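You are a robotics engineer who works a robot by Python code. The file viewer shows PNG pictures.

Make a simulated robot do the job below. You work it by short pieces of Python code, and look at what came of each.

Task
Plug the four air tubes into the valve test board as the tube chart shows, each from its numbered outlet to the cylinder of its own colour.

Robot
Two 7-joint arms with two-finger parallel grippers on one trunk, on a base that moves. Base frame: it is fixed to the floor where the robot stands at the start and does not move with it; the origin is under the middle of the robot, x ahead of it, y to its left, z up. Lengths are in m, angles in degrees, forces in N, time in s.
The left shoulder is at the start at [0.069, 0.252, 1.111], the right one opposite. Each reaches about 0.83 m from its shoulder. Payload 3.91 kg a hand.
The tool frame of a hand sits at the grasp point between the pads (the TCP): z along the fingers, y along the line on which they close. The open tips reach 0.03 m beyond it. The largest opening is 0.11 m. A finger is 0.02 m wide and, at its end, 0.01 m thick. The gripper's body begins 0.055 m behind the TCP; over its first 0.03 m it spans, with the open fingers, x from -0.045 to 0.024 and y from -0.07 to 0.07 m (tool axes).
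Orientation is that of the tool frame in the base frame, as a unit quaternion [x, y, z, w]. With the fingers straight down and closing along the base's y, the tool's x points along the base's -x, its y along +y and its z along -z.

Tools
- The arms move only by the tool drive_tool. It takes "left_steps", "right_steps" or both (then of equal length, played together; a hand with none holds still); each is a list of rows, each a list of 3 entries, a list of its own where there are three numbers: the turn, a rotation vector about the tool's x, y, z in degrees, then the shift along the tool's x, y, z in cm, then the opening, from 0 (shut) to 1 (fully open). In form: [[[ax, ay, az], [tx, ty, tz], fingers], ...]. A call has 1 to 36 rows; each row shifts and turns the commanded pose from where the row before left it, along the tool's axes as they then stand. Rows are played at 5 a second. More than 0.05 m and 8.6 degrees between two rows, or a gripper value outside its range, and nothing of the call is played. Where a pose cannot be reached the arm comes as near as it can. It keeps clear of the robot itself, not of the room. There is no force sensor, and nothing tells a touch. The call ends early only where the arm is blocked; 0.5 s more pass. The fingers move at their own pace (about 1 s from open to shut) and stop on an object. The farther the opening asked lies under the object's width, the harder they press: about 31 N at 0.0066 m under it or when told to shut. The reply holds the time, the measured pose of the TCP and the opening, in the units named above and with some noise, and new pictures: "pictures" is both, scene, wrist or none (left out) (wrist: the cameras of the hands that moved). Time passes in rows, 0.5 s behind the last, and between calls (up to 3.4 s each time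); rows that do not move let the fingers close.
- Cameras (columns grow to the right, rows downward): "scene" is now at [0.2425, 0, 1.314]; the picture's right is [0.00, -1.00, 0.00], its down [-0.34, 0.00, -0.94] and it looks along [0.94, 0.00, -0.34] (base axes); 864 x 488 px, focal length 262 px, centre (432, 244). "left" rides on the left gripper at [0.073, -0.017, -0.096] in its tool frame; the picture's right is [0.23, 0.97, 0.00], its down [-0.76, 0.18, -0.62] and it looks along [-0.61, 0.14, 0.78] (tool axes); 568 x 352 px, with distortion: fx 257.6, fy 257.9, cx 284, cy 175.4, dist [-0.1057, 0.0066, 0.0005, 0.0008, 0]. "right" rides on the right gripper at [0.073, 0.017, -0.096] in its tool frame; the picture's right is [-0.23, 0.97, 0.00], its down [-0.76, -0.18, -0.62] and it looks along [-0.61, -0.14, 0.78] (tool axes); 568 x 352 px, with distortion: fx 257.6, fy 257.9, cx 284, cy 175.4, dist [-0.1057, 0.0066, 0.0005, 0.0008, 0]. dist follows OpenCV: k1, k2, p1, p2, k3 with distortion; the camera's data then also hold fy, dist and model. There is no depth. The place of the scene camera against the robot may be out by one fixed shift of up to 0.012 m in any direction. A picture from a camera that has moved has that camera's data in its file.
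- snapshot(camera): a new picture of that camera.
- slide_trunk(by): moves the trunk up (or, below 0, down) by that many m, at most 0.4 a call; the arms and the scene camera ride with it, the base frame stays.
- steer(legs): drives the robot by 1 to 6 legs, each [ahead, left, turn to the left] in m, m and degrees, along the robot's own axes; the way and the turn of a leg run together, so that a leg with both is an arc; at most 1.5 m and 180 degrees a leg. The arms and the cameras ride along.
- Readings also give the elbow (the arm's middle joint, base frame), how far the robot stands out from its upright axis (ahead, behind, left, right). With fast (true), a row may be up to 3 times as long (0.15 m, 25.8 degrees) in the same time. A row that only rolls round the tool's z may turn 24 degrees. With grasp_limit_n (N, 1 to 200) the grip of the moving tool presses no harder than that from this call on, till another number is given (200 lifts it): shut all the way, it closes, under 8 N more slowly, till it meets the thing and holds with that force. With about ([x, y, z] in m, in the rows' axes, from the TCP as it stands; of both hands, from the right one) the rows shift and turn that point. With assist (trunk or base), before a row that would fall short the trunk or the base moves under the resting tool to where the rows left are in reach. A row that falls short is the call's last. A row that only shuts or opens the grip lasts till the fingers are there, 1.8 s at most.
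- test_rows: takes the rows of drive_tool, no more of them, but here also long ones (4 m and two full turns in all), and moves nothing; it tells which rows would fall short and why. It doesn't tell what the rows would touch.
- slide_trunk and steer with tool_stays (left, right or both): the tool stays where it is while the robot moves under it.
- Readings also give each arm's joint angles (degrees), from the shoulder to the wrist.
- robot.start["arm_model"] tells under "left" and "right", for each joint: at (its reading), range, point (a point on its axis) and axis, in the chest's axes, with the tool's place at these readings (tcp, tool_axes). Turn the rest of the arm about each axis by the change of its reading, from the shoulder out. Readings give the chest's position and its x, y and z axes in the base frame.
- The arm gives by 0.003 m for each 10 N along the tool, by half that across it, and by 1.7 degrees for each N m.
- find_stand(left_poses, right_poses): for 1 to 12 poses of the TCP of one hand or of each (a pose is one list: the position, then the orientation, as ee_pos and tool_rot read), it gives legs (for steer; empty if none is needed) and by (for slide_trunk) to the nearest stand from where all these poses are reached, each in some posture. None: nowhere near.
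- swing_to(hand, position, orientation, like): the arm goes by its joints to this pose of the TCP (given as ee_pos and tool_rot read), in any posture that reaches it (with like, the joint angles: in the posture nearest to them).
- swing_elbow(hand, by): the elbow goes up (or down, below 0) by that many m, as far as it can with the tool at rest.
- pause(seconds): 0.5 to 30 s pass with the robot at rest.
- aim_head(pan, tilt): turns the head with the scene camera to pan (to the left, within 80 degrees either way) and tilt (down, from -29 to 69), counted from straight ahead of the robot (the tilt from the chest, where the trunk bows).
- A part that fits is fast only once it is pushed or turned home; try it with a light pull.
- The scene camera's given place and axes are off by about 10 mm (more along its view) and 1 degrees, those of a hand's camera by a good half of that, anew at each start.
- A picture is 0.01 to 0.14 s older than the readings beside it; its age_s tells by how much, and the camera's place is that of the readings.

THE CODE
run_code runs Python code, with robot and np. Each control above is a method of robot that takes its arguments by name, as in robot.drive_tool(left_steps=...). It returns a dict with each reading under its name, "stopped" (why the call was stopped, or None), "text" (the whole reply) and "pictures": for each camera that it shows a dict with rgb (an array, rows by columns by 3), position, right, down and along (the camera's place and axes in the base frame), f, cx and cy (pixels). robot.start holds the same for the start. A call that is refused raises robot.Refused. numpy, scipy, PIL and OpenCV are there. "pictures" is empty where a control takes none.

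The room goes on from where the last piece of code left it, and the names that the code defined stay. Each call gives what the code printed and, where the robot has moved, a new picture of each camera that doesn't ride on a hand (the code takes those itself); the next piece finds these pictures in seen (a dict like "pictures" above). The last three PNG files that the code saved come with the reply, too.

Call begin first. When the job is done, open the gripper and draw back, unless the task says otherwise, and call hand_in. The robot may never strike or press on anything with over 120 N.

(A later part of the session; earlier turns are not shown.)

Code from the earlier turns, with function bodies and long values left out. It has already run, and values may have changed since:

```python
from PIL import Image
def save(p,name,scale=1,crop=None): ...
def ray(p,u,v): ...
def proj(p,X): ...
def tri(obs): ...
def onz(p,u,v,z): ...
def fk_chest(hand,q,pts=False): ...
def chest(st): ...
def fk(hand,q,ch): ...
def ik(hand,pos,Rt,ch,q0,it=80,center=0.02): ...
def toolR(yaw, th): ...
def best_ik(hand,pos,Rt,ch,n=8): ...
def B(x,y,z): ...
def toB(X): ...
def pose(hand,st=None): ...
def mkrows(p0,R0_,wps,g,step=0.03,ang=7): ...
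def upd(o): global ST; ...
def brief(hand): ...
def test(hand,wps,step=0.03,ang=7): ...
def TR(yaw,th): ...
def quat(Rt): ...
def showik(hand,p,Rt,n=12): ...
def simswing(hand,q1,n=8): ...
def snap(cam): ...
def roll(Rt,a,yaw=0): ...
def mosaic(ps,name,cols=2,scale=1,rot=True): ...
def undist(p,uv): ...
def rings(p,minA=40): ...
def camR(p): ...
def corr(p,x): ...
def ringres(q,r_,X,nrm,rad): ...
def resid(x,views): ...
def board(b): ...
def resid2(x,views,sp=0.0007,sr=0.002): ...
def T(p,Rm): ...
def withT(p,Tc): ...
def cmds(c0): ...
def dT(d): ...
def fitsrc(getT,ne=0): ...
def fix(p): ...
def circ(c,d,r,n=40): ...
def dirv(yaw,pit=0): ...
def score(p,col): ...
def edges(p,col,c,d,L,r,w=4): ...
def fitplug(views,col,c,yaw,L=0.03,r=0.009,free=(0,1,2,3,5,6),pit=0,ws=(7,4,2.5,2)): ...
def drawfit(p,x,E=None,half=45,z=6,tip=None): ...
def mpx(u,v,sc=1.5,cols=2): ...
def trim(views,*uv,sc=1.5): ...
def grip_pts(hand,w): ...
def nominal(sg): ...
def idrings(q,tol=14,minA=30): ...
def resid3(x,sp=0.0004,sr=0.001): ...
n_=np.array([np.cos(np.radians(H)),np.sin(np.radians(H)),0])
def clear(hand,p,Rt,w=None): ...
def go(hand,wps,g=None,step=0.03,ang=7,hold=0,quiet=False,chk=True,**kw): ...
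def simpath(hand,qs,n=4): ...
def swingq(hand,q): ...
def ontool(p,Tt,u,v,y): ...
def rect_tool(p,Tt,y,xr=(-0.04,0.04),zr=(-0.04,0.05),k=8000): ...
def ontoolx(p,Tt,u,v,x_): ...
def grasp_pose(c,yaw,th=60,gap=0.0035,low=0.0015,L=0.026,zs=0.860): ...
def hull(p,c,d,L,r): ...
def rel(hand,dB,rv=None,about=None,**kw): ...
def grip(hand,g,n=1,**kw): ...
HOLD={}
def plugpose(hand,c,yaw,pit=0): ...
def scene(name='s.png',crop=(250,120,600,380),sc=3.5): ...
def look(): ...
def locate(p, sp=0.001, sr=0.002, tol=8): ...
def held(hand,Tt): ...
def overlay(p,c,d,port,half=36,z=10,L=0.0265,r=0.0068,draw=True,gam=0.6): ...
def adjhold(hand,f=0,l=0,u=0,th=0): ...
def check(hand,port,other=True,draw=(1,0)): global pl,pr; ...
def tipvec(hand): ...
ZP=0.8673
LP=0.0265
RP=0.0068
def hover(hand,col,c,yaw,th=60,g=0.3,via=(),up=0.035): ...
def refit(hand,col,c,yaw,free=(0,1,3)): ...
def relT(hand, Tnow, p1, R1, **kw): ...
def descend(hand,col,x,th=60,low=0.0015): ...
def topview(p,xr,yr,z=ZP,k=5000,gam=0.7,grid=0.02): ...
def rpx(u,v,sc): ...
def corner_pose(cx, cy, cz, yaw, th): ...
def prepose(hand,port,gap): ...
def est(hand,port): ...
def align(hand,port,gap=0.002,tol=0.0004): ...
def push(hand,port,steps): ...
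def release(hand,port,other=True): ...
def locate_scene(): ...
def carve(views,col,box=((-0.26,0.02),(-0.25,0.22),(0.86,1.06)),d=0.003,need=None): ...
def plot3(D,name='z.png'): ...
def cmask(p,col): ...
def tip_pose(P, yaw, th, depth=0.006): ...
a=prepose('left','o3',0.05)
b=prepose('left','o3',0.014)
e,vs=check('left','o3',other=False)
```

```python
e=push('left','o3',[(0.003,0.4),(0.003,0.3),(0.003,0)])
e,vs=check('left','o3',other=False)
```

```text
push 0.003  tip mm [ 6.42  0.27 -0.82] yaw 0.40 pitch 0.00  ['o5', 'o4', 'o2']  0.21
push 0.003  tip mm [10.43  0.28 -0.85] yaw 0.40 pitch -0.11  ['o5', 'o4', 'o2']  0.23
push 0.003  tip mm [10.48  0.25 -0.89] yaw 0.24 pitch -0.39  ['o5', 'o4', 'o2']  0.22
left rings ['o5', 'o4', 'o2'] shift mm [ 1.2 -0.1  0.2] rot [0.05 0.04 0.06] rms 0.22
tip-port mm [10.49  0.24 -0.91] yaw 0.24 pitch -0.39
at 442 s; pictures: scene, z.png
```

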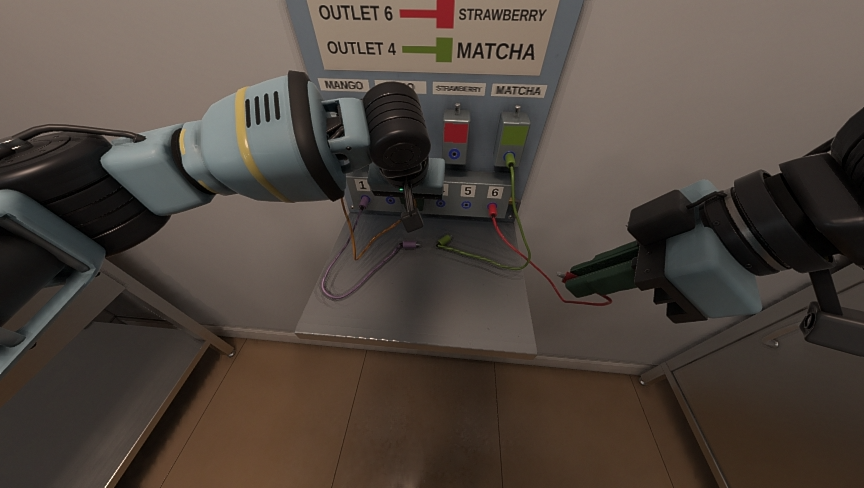

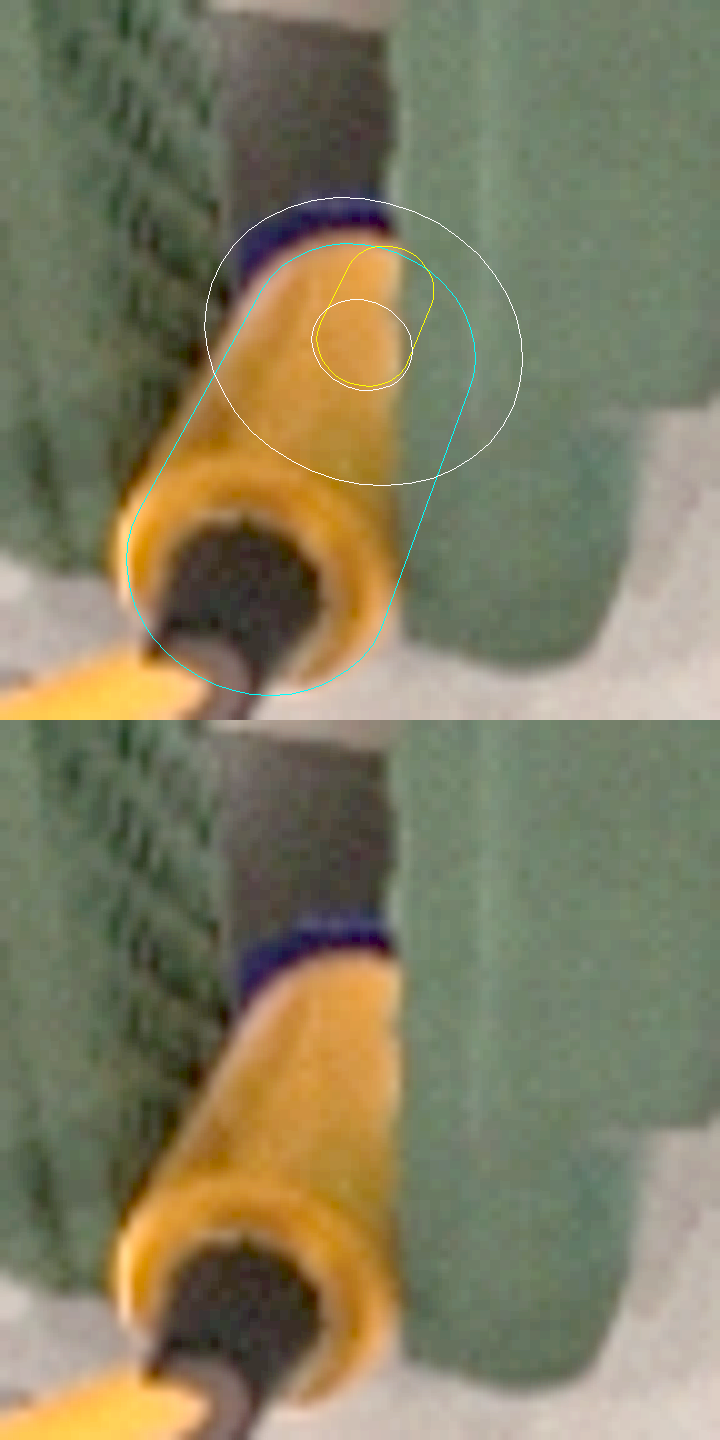

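```python
e=push('left','o3',[(-0.0068,-1.0),(-0.003,0)])
if e[0]>0.009:
    vs=release('left','o3',other=False);mosaic(vs,'l.png',1,1.8)
```

```text
push -0.0068  tip mm [10.47  0.26 -0.85] yaw 0.29 pitch -0.32  ['o5', 'o4', 'o2']  0.23
push -0.003  tip mm [10.42  0.25 -0.82] yaw 0.34 pitch 0.05  ['o5', 'o4', 'o2']  0.24
push 0.007  tip mm [10.44  0.19 -0.88] yaw 0.25 pitch -0.34  ['o5', 'o4', 'o2']  0.23
push -0.004  tip mm [10.47  0.21 -0.87] yaw 0.20 pitch -0.20  ['o5', 'o4', 'o2']  0.21
left B [-0.0263  0.0238  0.9608] w 0.0295 q [117.6, 22.6, -85.6, 94.8, 62.4, -85.7, 73.0] t 447.0
 err mm [-0.1  0.4  0. ] deg [0. 0. 0.] left B [-0.0444  0.0242  0.9958] w 0.0295 q [120.2, 23.3, -83.0, 98.4, 65.2, -90.2, 74.4] t 448.3
left rings ['o5', 'o4', 'o2'] shift mm [ 1.  -0.2  0.6] rot [ 0.03 -0.02  0.02] rms 0.2
at 448 s; pictures: scene, z.png, l.png
```

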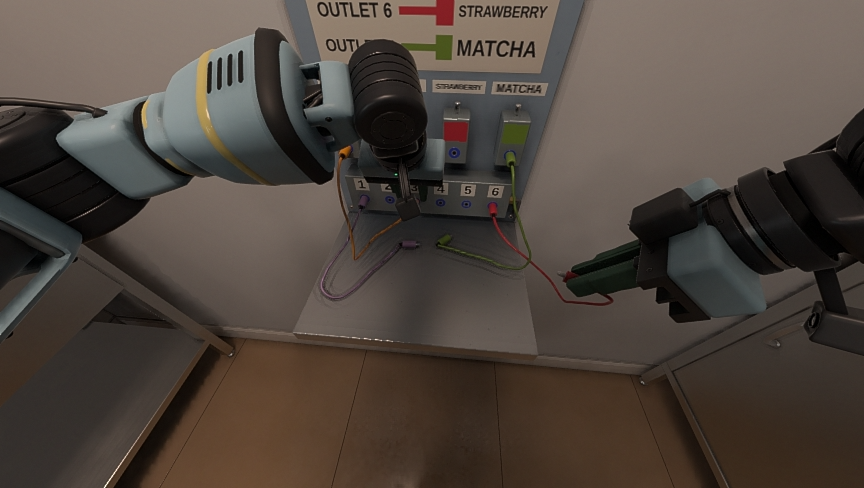

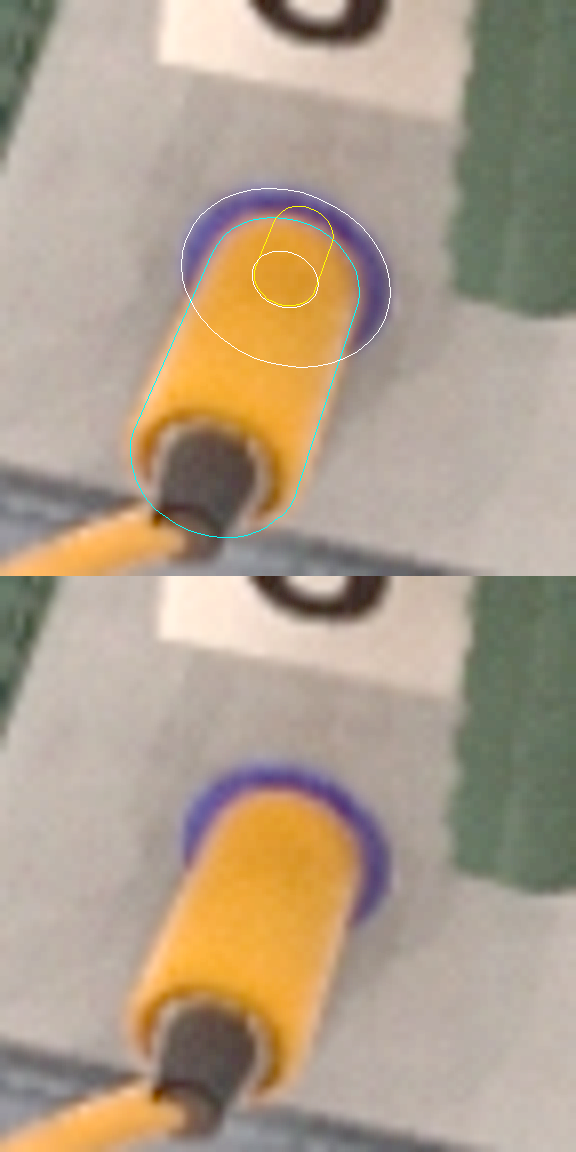

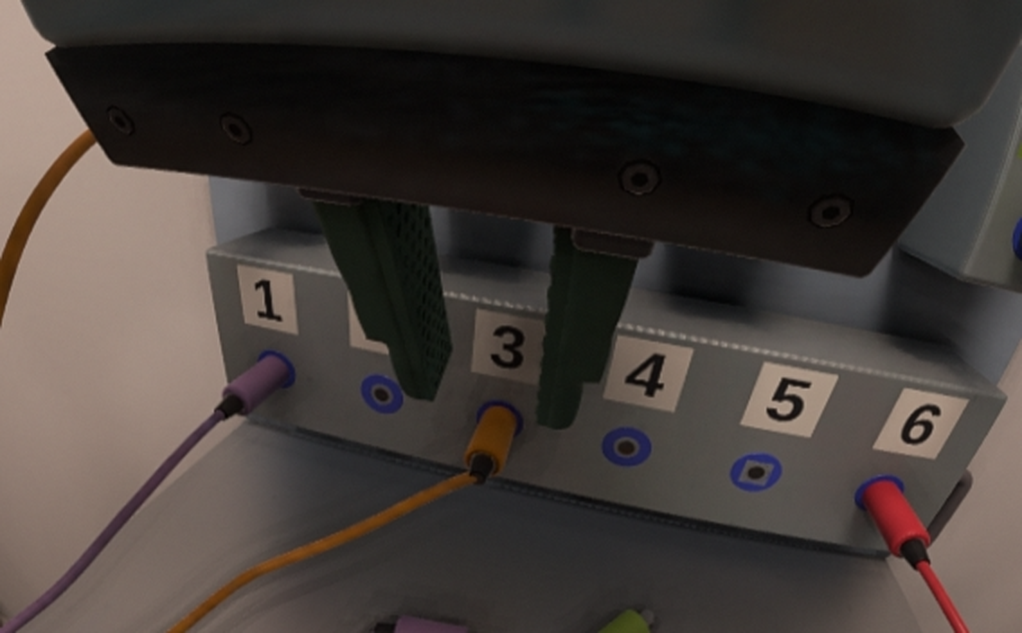

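```python
go('left',[(B(-0.10,0.02,1.0),TR(0,60)),(B(-0.13,0.0,0.975),TR(-10,68))],step=0.02,hold=2)
pl=fix(snap('left'));mosaic([pl],'l.png',1,1.8)
Image.fromarray(topview(pl,(-0.20,0.02),(-0.2,0.2),k=3500)).save('t.png')
x,res,E=fitplug([pl],'g',B(-0.035,-0.037,ZP),-43,LP,RP,free=(0,1,3));print(toB(x[:3]),x[3],res,len(E[0]))
_=scene(sc=3)
```

```text
err mm [ 1.4  0.2 -1.3] deg [-0.05 -0.35  0.19] left B [-0.1286  0.0002  0.9737] w 0.0295 q [118.2, 24.3, -83.2, 112.0, 70.3, -91.5, 77.1] t 450.0
[-0.0474 -0.0374  0.8673] -102.14555214195342 0.0807286288234188 23
at 450 s; pictures: scene, l.png, t.png, s.png
```

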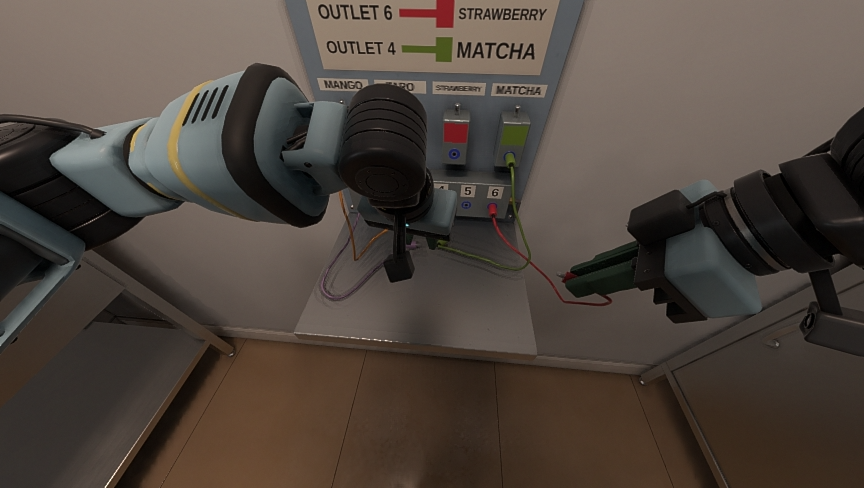

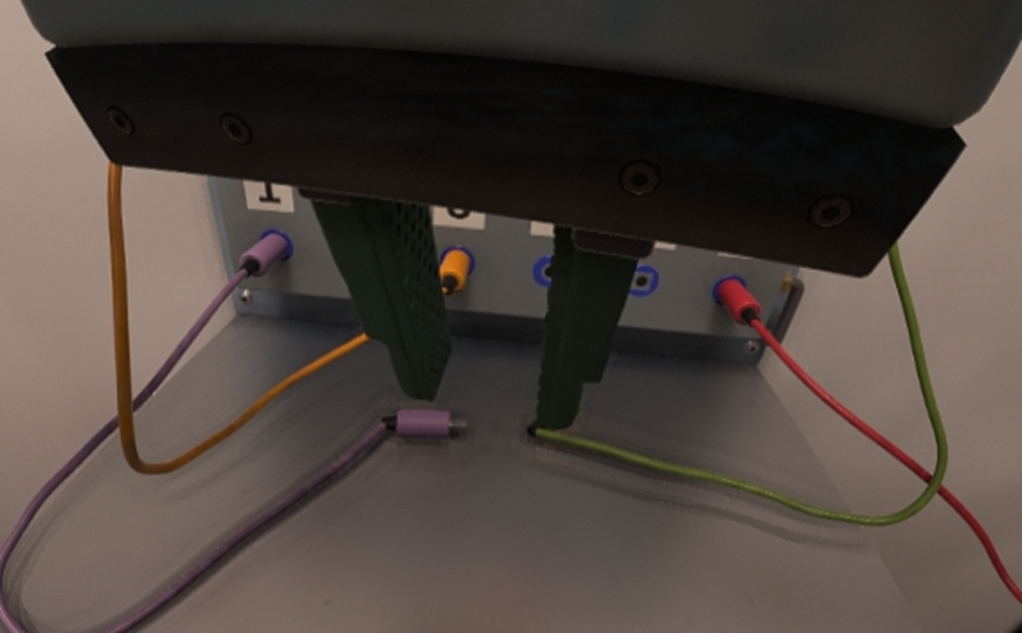

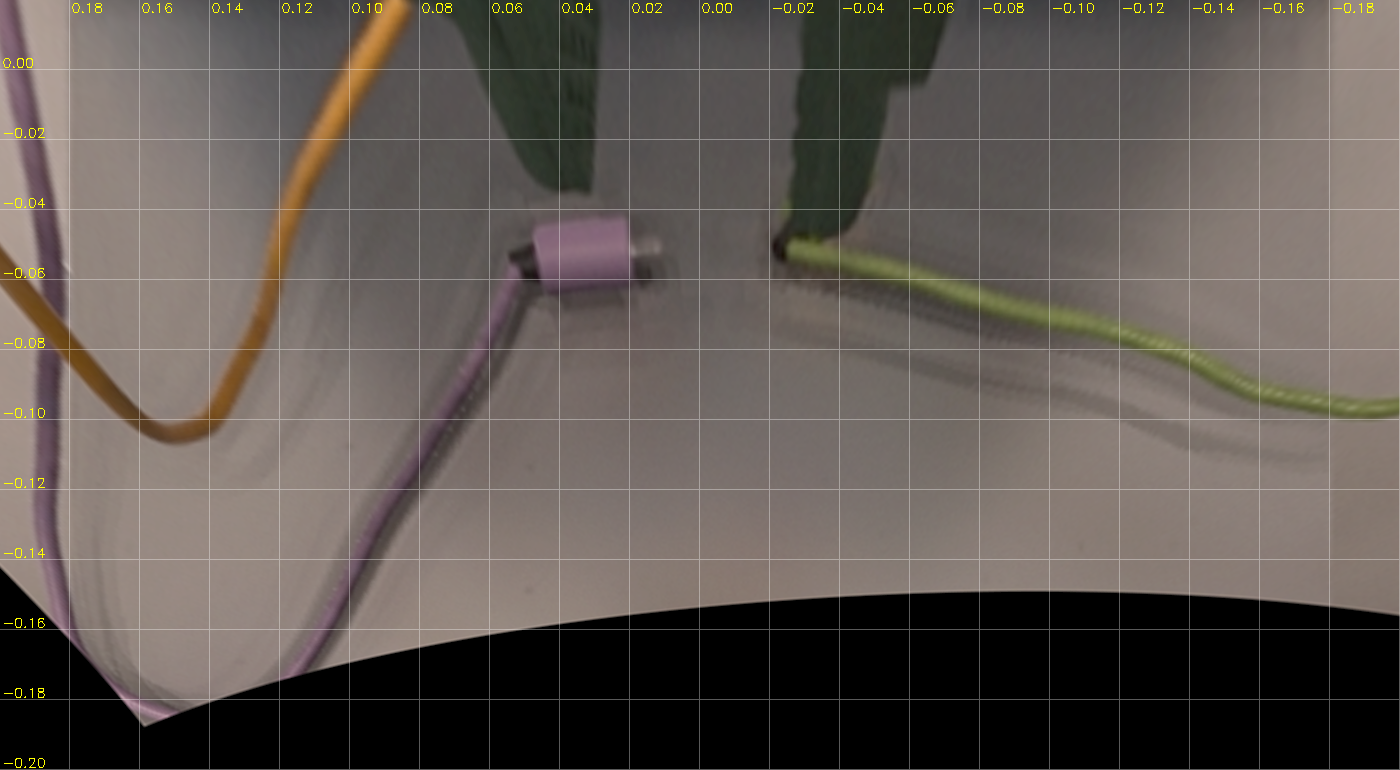

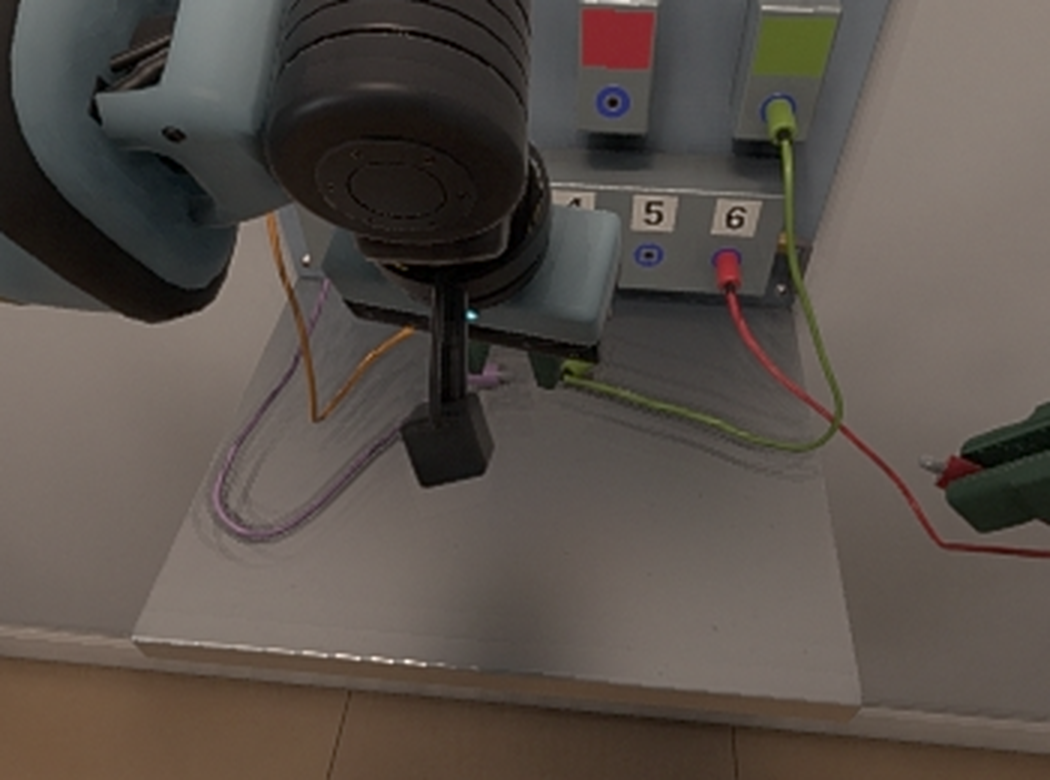

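```python
c=B(-0.035,-0.037,ZP)
gp=grasp_pose(c,-25,th=60,L=LP)
print(clear('left',gp[0],gp[1],0.033))
go('left',[(gp[0]+[0,0,0.05]-0.02*n_,gp[1]),(gp[0]+[0,0,0.028],gp[1])],g=0.3,step=0.015,hold=3)
x,p=refit('left','g',c,-43)
pr=fix(snap('right'));mosaic([pr],'r.png',1,1.8)
```

```text
(8, 1)
 err mm [ 0.3  0.2 -0.4] deg [0.18 0.31 0.09] left B [-0.0473 -0.0309  0.9201] w 0.0327 q [112.4, 21.3, -87.3, 97.4, 60.4, -73.2, 54.9] t 452.3
plug [-0.0358 -0.036   0.8673] yaw -41.4 res 0.29 71
at 452 s; pictures: scene, l.png, r.png
```

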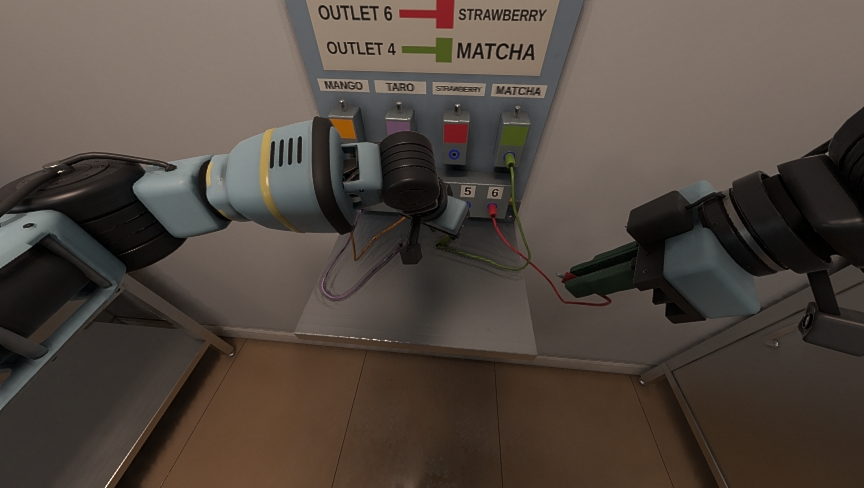

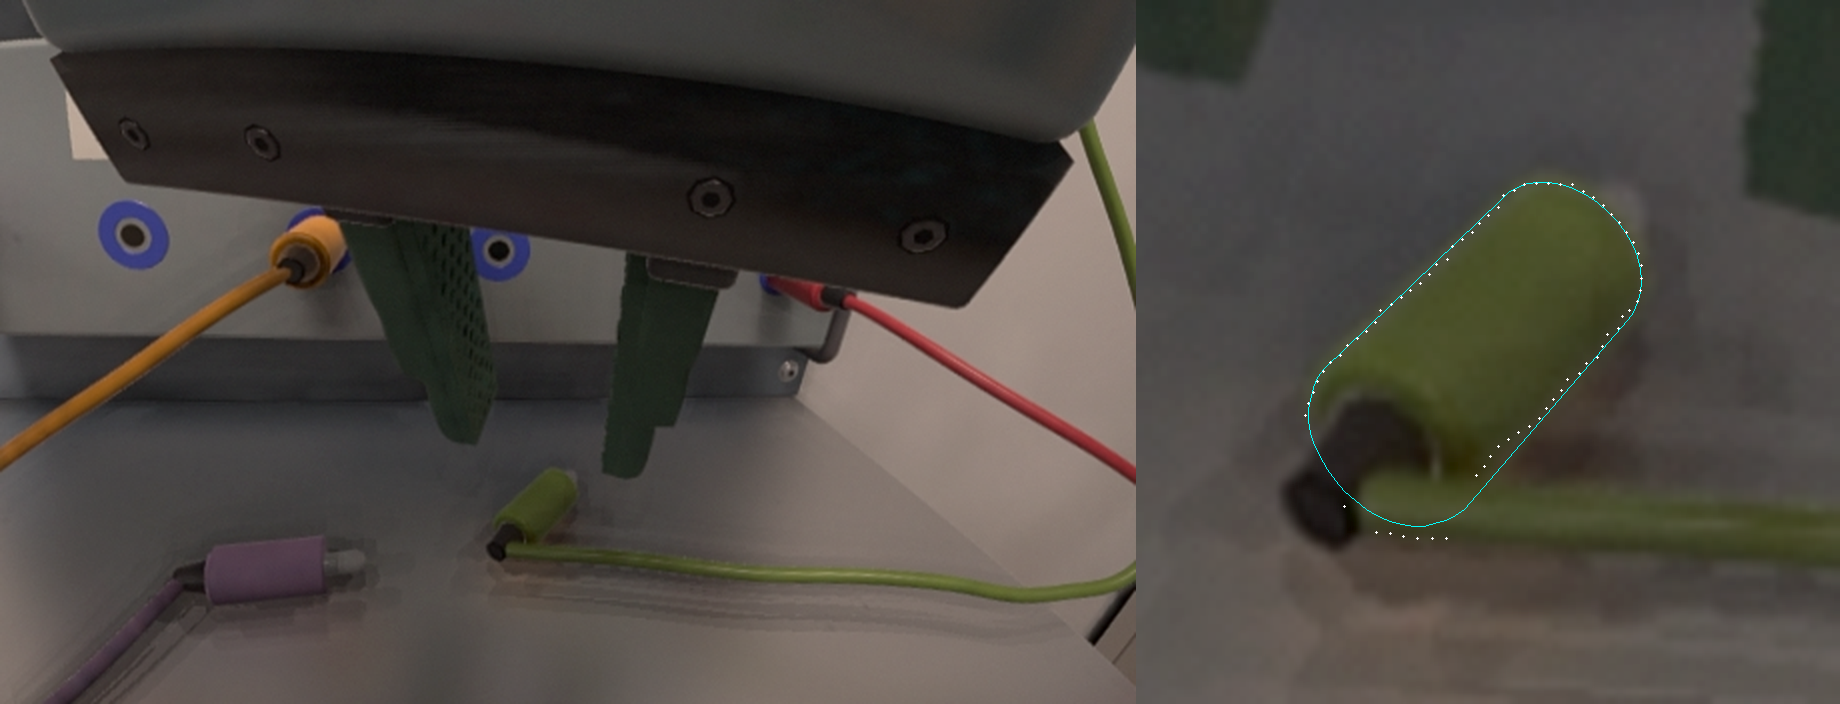

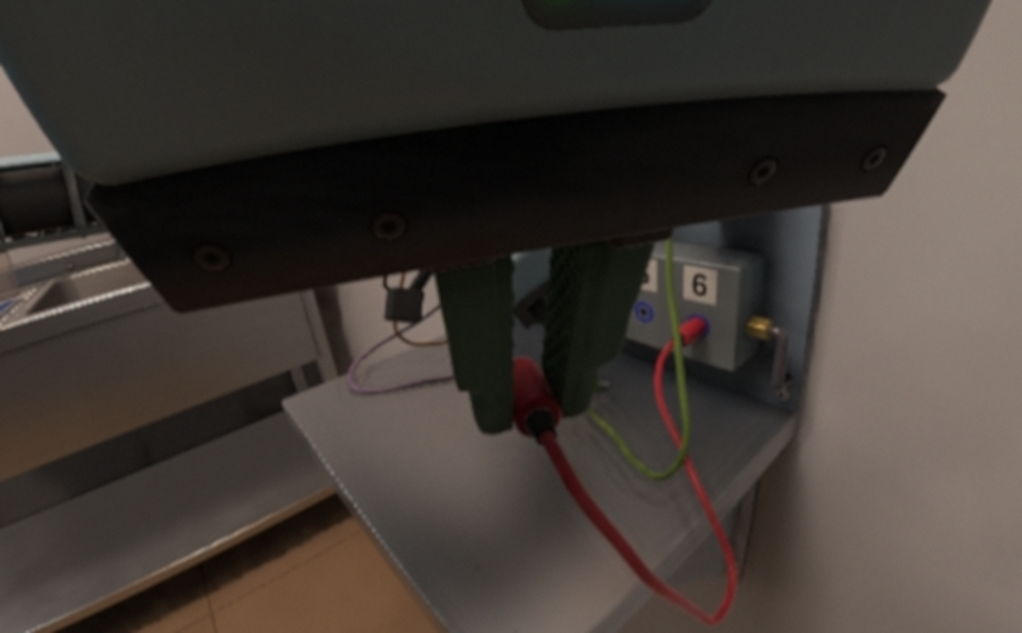

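```python
gp=grasp_pose(x[:3],-26,th=60,L=LP)
go('left',[(gp[0]+[0,0,0.008],gp[1])],step=0.006,hold=2)
x,p=refit('left','g',x[:3],x[3])
Ti=np.linalg.inv(T(*gp))
for q in [B(-0.005,0.025,0.943),B(-0.026,0.025,0.943),B(-0.026,0.018,0.937),B(-0.035,0.025,0.9386)]:
    print(np.round(1000*(Ti@np.r_[q,1])[:3],1))
_=scene(sc=3)
```

```text
err mm [-0.9 -1.   0. ] deg [-0.13 -0.18 -0.05] left B [-0.0492 -0.031   0.9005] w 0.0327 q [110.2, 21.9, -88.1, 97.8, 58.1, -70.9, 54.2] t 453.6
plug [-0.0356 -0.0359  0.8673] yaw -40.8 res 0.24 71
[-38.1  68.3 -36.3]
[-21.8  59.1 -45.8]
[-21.4  52.9 -39. ]
[-12.5  55.2 -46. ]
at 454 s; pictures: scene, l.png, s.png
```

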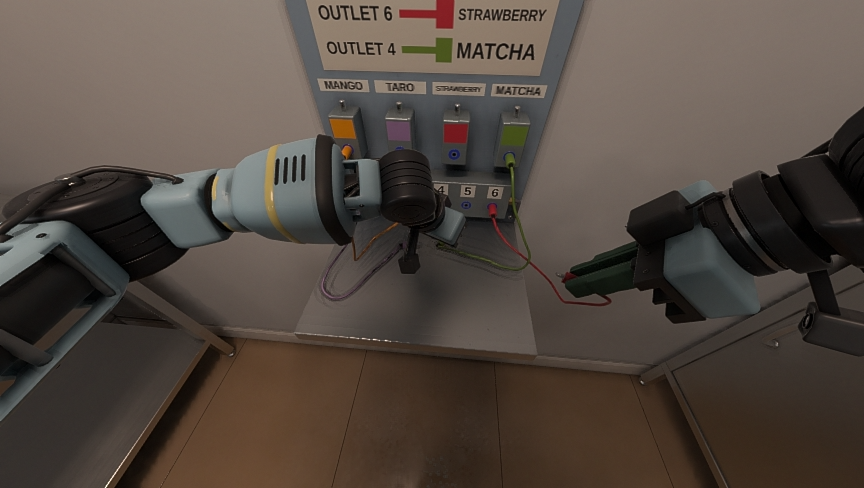

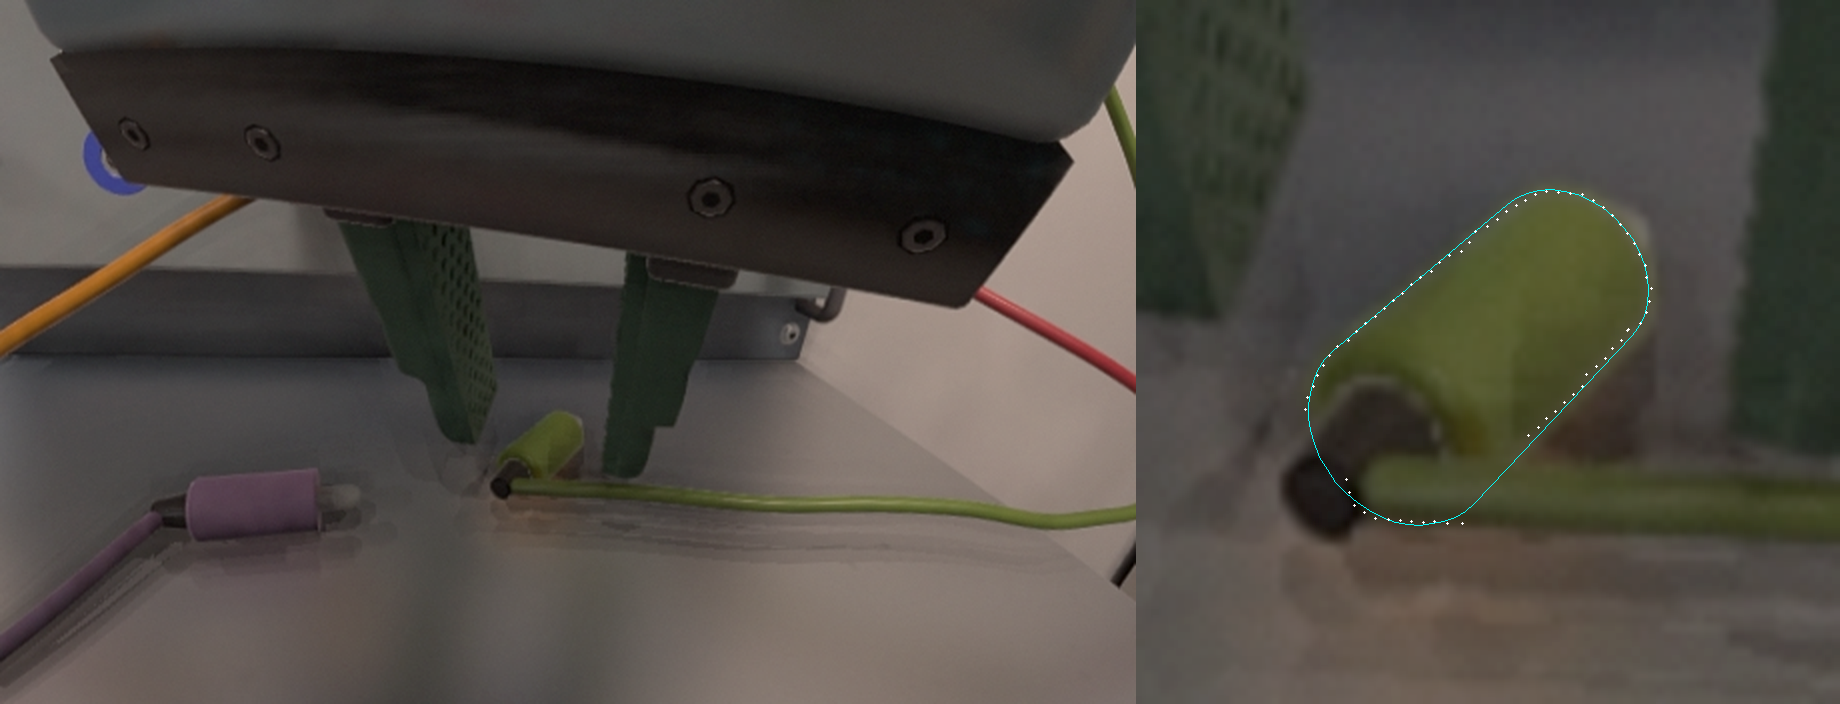

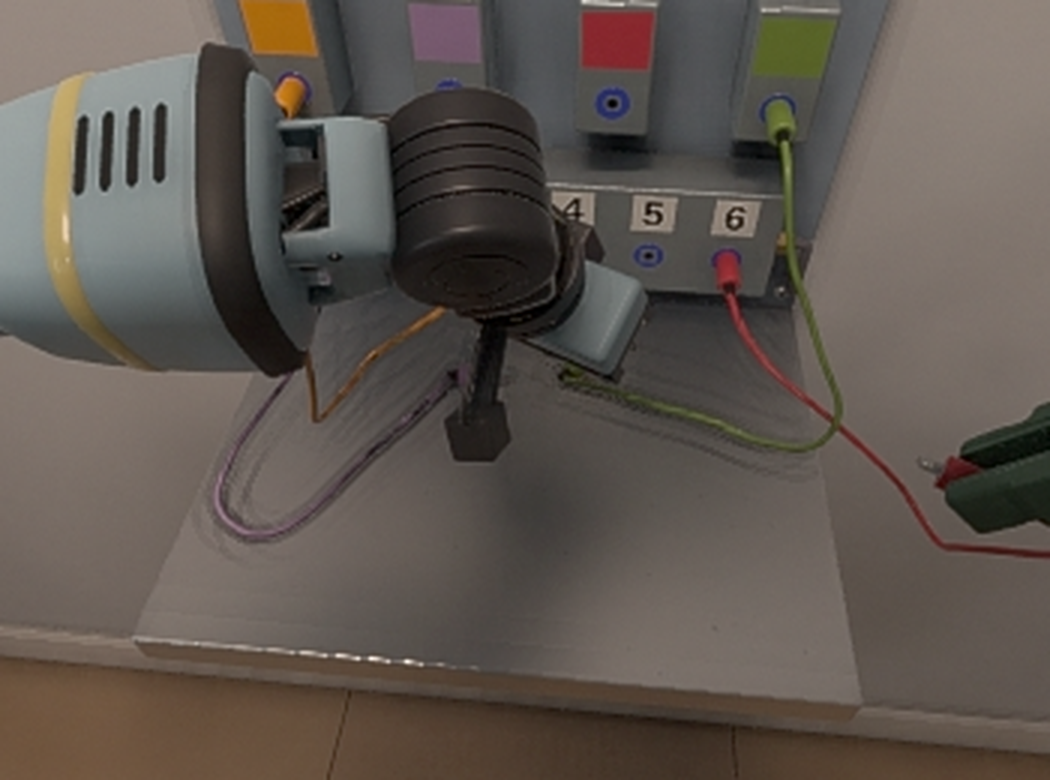

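```python
gp=grasp_pose(x[:3],-29,th=60,L=LP)
relT('left',p['T'],*gp,step=0.004,hold=2)
x,p=refit('left','g',x[:3],x[3])
for g_ in (0.22,0.18,0.14): grip('left',g_,2)
x,p=refit('left','g',x[:3],-32)
print(np.round(1000*(np.linalg.inv(p['T'])@np.r_[x[:3],1])[:3],1))
```

```text
err mm [-0.7  1.2 -0.3] deg [ 0.03 -0.06 -0.02] left B [-0.0481 -0.0287  0.8923] w 0.0327 q [109.5, 22.4, -88.4, 97.0, 58.7, -69.2, 50.6] t 455.0
plug [-0.0343 -0.0358  0.8673] yaw -41.8 res 0.28 71
left B [-0.048  -0.0294  0.8927] w 0.0247 q [109.6, 22.3, -88.3, 97.1, 58.8, -69.2, 50.5] t 455.6
left B [-0.0479 -0.0293  0.8923] w 0.0197 q [109.5, 22.3, -88.3, 97.1, 58.7, -69.2, 50.5] t 456.4
left B [-0.0479 -0.0293  0.8923] w 0.0155 q [109.5, 22.3, -88.3, 97.1, 58.7, -69.2, 50.5] t 461.9
plug [-0.0364 -0.0359  0.8673] yaw -36.8 res 0.15 42
[ 0.8 -0.4 29.2]
at 462 s; pictures: scene, l.png
```

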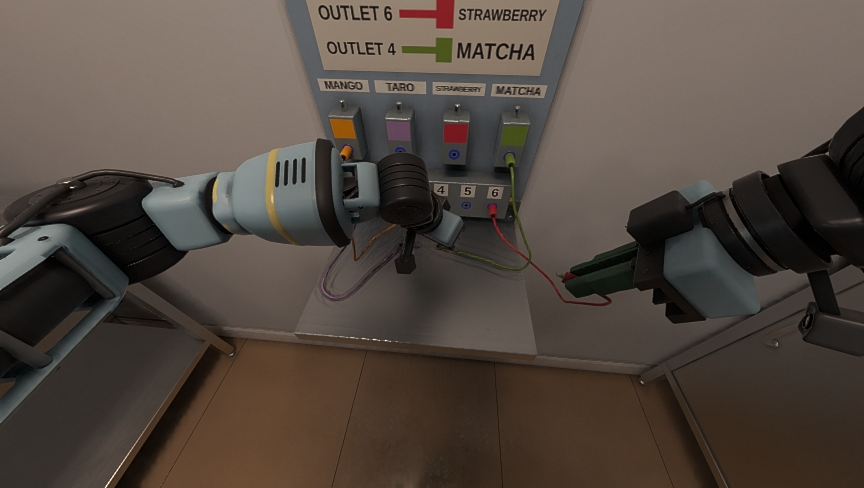

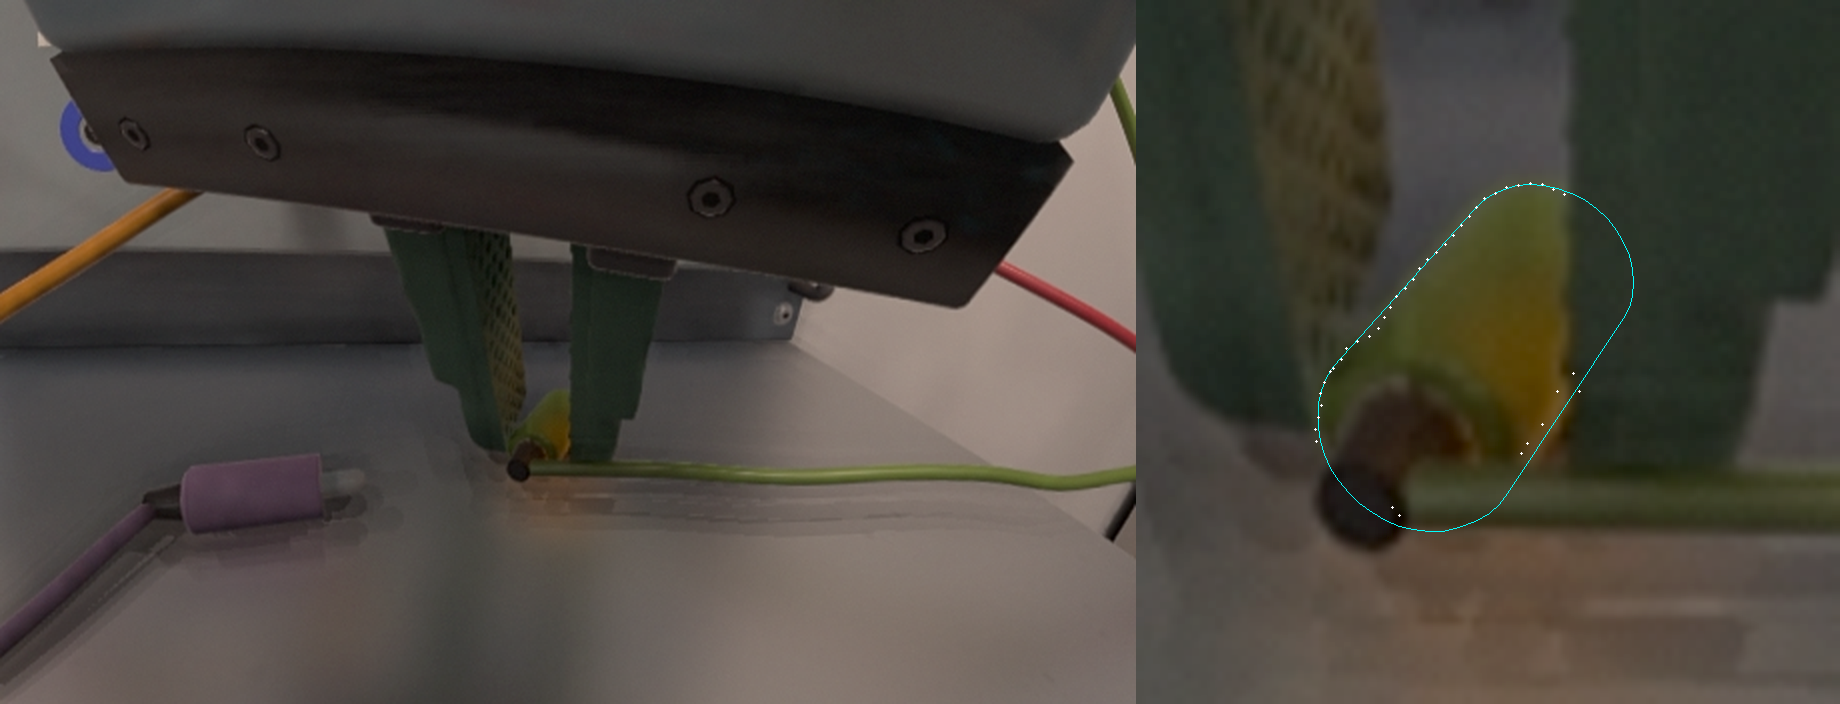

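```python
grip('left',0.11,2)
x,p=refit('left','g',x[:3],-31)
print(np.round(1000*(np.linalg.inv(p['T'])@np.r_[x[:3],1])[:3],1))
grip('left',0,2)
x,p=refit('left','g',x[:3],-30)
print(np.round(1000*(np.linalg.inv(p['T'])@np.r_[x[:3],1])[:3],1))
```

```text
left B [-0.0479 -0.0293  0.8923] w 0.0132 q [109.5, 22.3, -88.3, 97.1, 58.7, -69.2, 50.5] t 463.0
plug [-0.0355 -0.036   0.8673] yaw -27.9 res 0.56 43
[ 0.  -0.1 29.6]
left B [-0.0479 -0.0293  0.8923] w 0.0127 q [109.5, 22.3, -88.3, 97.1, 58.7, -69.2, 50.5] t 463.8
plug [-0.033  -0.0346  0.8673] yaw -18.5 res 0.36 35
[-1.3  2.3 30.4]
at 464 s; pictures: scene, l.png
```

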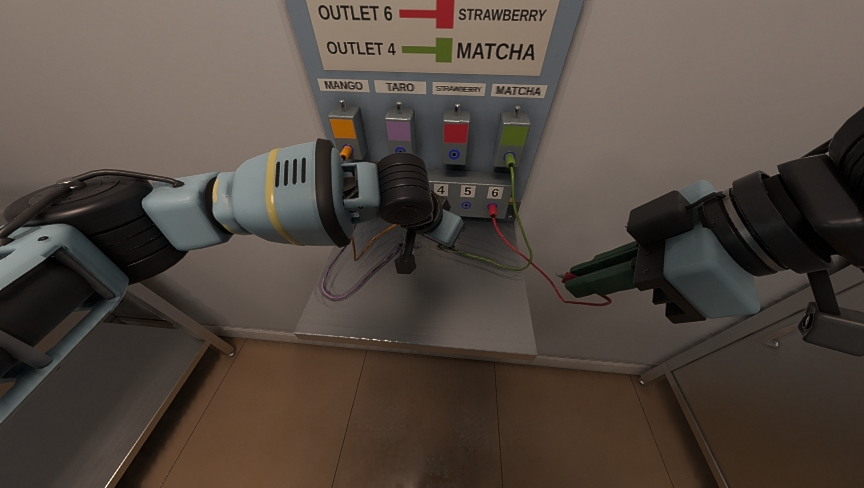

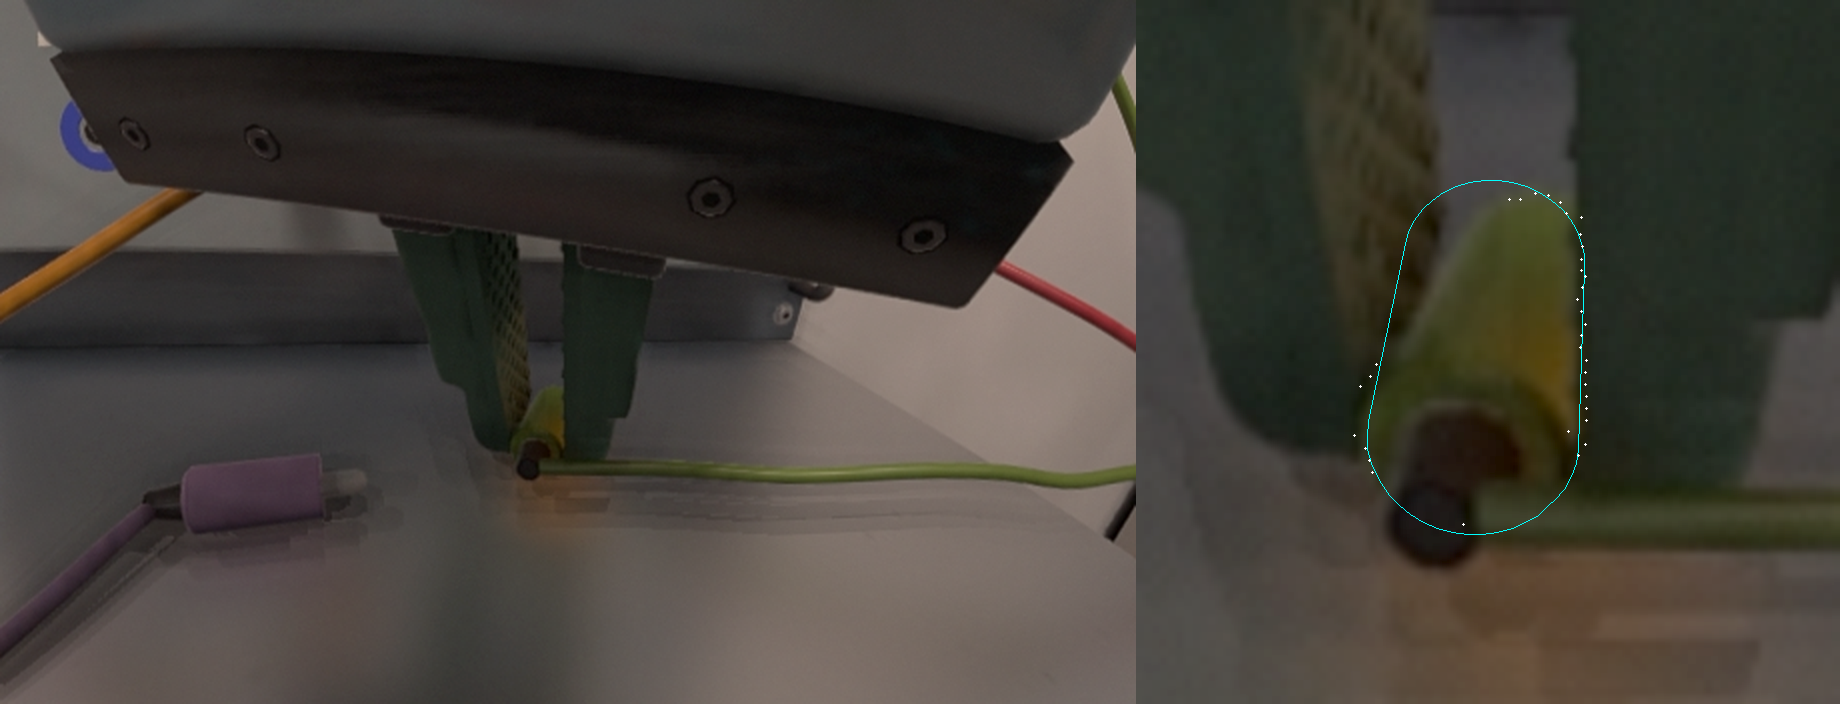

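```python
HOLD['left']=dict(c=np.array([0.0,0.0004,0.0294]),th=60)
w=[plugpose('left',B(-0.040,-0.038,0.875),-27),plugpose('left',B(-0.07,-0.04,0.89),-8),prepose('left','o4',0.045),prepose('left','o4',0.014)]
go('left',w,step=0.01,ang=5,hold=3)
e,vs=check('left','o4',other=False)
mosaic(vs,'l.png',1,1.8)
```

```text
err mm [ 0.9  0.  -0.5] deg [ 0.19  0.04 -0.13] left B [-0.05   -0.0254  0.9606] w 0.0127 q [115.3, 16.1, -84.4, 96.1, 57.7, -89.5, 78.8] t 467.5
left rings ['o5', 'o2'] shift mm [ 1.  -0.2 -0.4] rot [0.03 0.01 0.02] rms 0.17
tip-port mm [-12.09  -0.13  -0.26] yaw -0.17 pitch 0.11
at 468 s; pictures: scene, z.png, l.png
```

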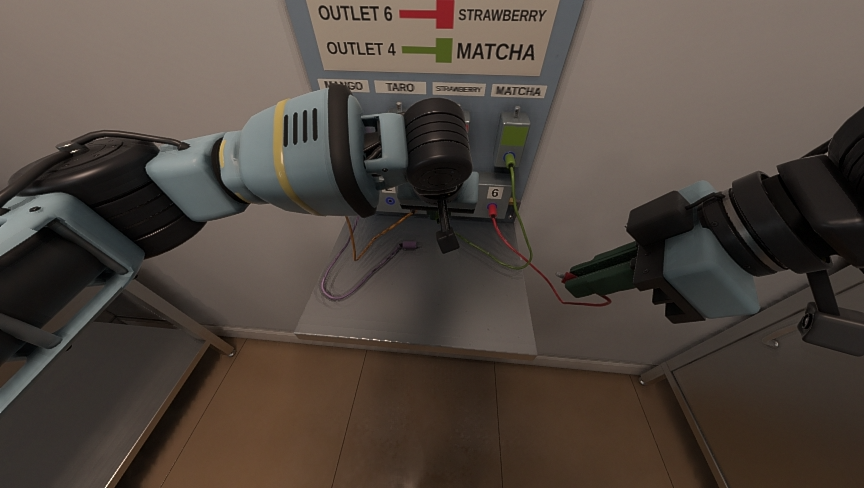

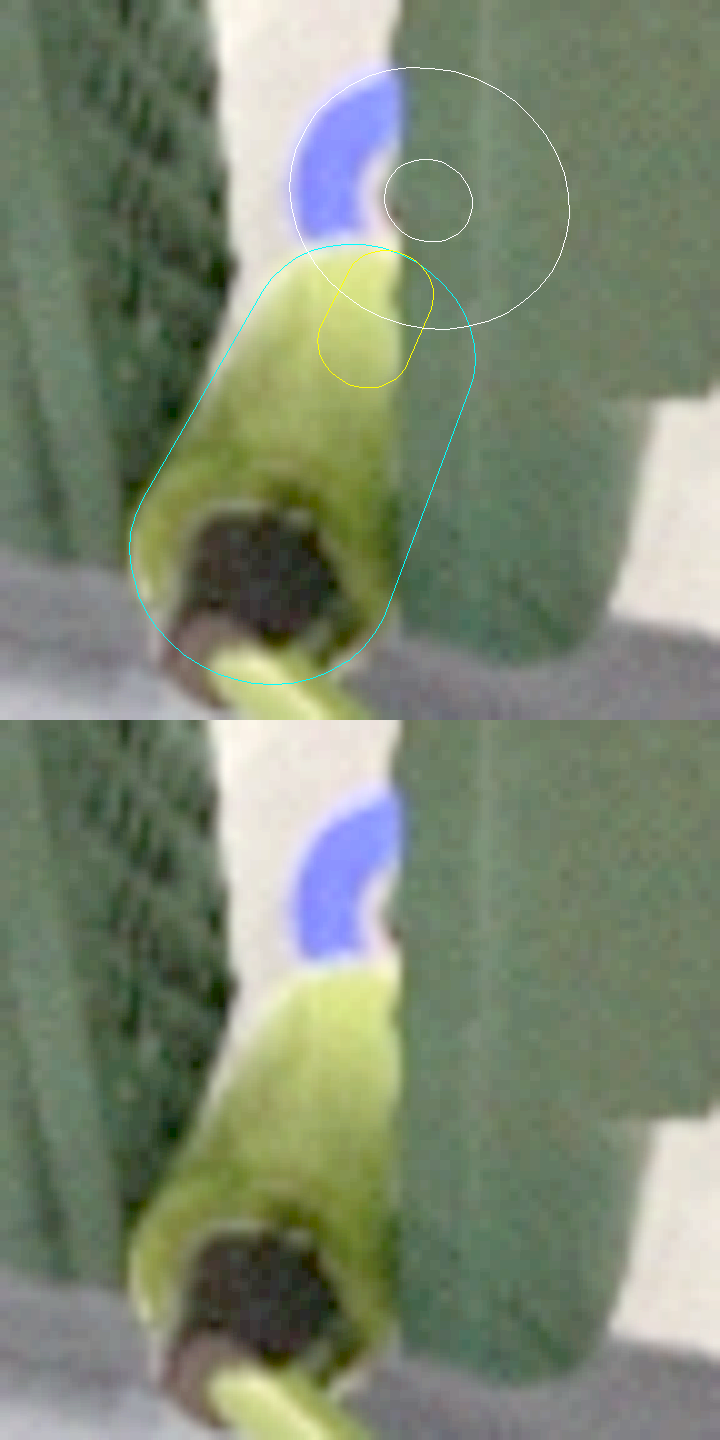

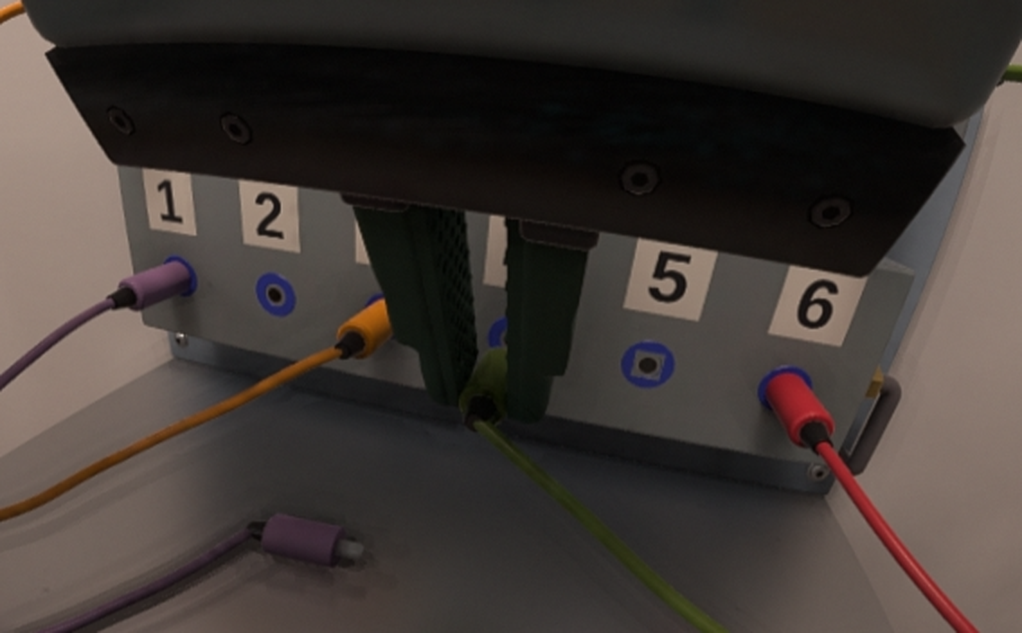

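```python
adjhold('left',l=-0.0003)
print(align('left','o4'))
e=push('left','o4',[(0.004,0),(0.003,0),(0.003,0.3)])
if e[0]>0.0025:
    e=push('left','o4',[(0.003,0.4),(0.003,0.3),(0.003,0)])
e,vs=check('left','o4',other=False)
```

```text
tip mm [-12.1   -0.44  -0.25] yaw -0.17 pitch 0.11  ['o5', 'o2']  0.17
  tip mm [-4.28  0.31  1.23] yaw -0.19 pitch 0.05  ['o5', 'o2']  0.17
  tip mm [-2.33  0.4  -0.91] yaw -0.19 pitch 0.11  ['o5', 'o2']  0.18
  tip mm [-1.56 -0.08  0.36] yaw -0.18 pitch 0.10  ['o5', 'o2']  0.2
True
push 0.004  tip mm [ 1.11 -0.35  0.26] yaw -0.11 pitch -0.28  ['o5', 'o2']  0.16
push 0.003  tip mm [ 2.34 -0.31  0.28] yaw -0.03 pitch -0.30  ['o5', 'o2']  0.18
push 0.003  tip mm [ 3.93 -0.35  0.28] yaw -0.04 pitch -0.59  ['o5', 'o2']  0.19
push 0.003  tip mm [ 7.07 -0.34  0.26] yaw -0.00 pitch -0.17  ['o5', 'o2']  0.17
push 0.003  tip mm [ 8.64 -0.3   0.2 ] yaw 0.07 pitch 0.03  ['o5', 'o2']  0.18
push 0.003  tip mm [ 8.55 -0.28  0.23] yaw -0.06 pitch -0.27  ['o5', 'o2']  0.2
left rings ['o5', 'o2'] shift mm [ 0.8 -0.5 -0.4] rot [0.05 0.02 0.01] rms 0.2
tip-port mm [ 8.53 -0.28  0.24] yaw -0.07 pitch -0.27
at 476 s; pictures: scene, z.png
```

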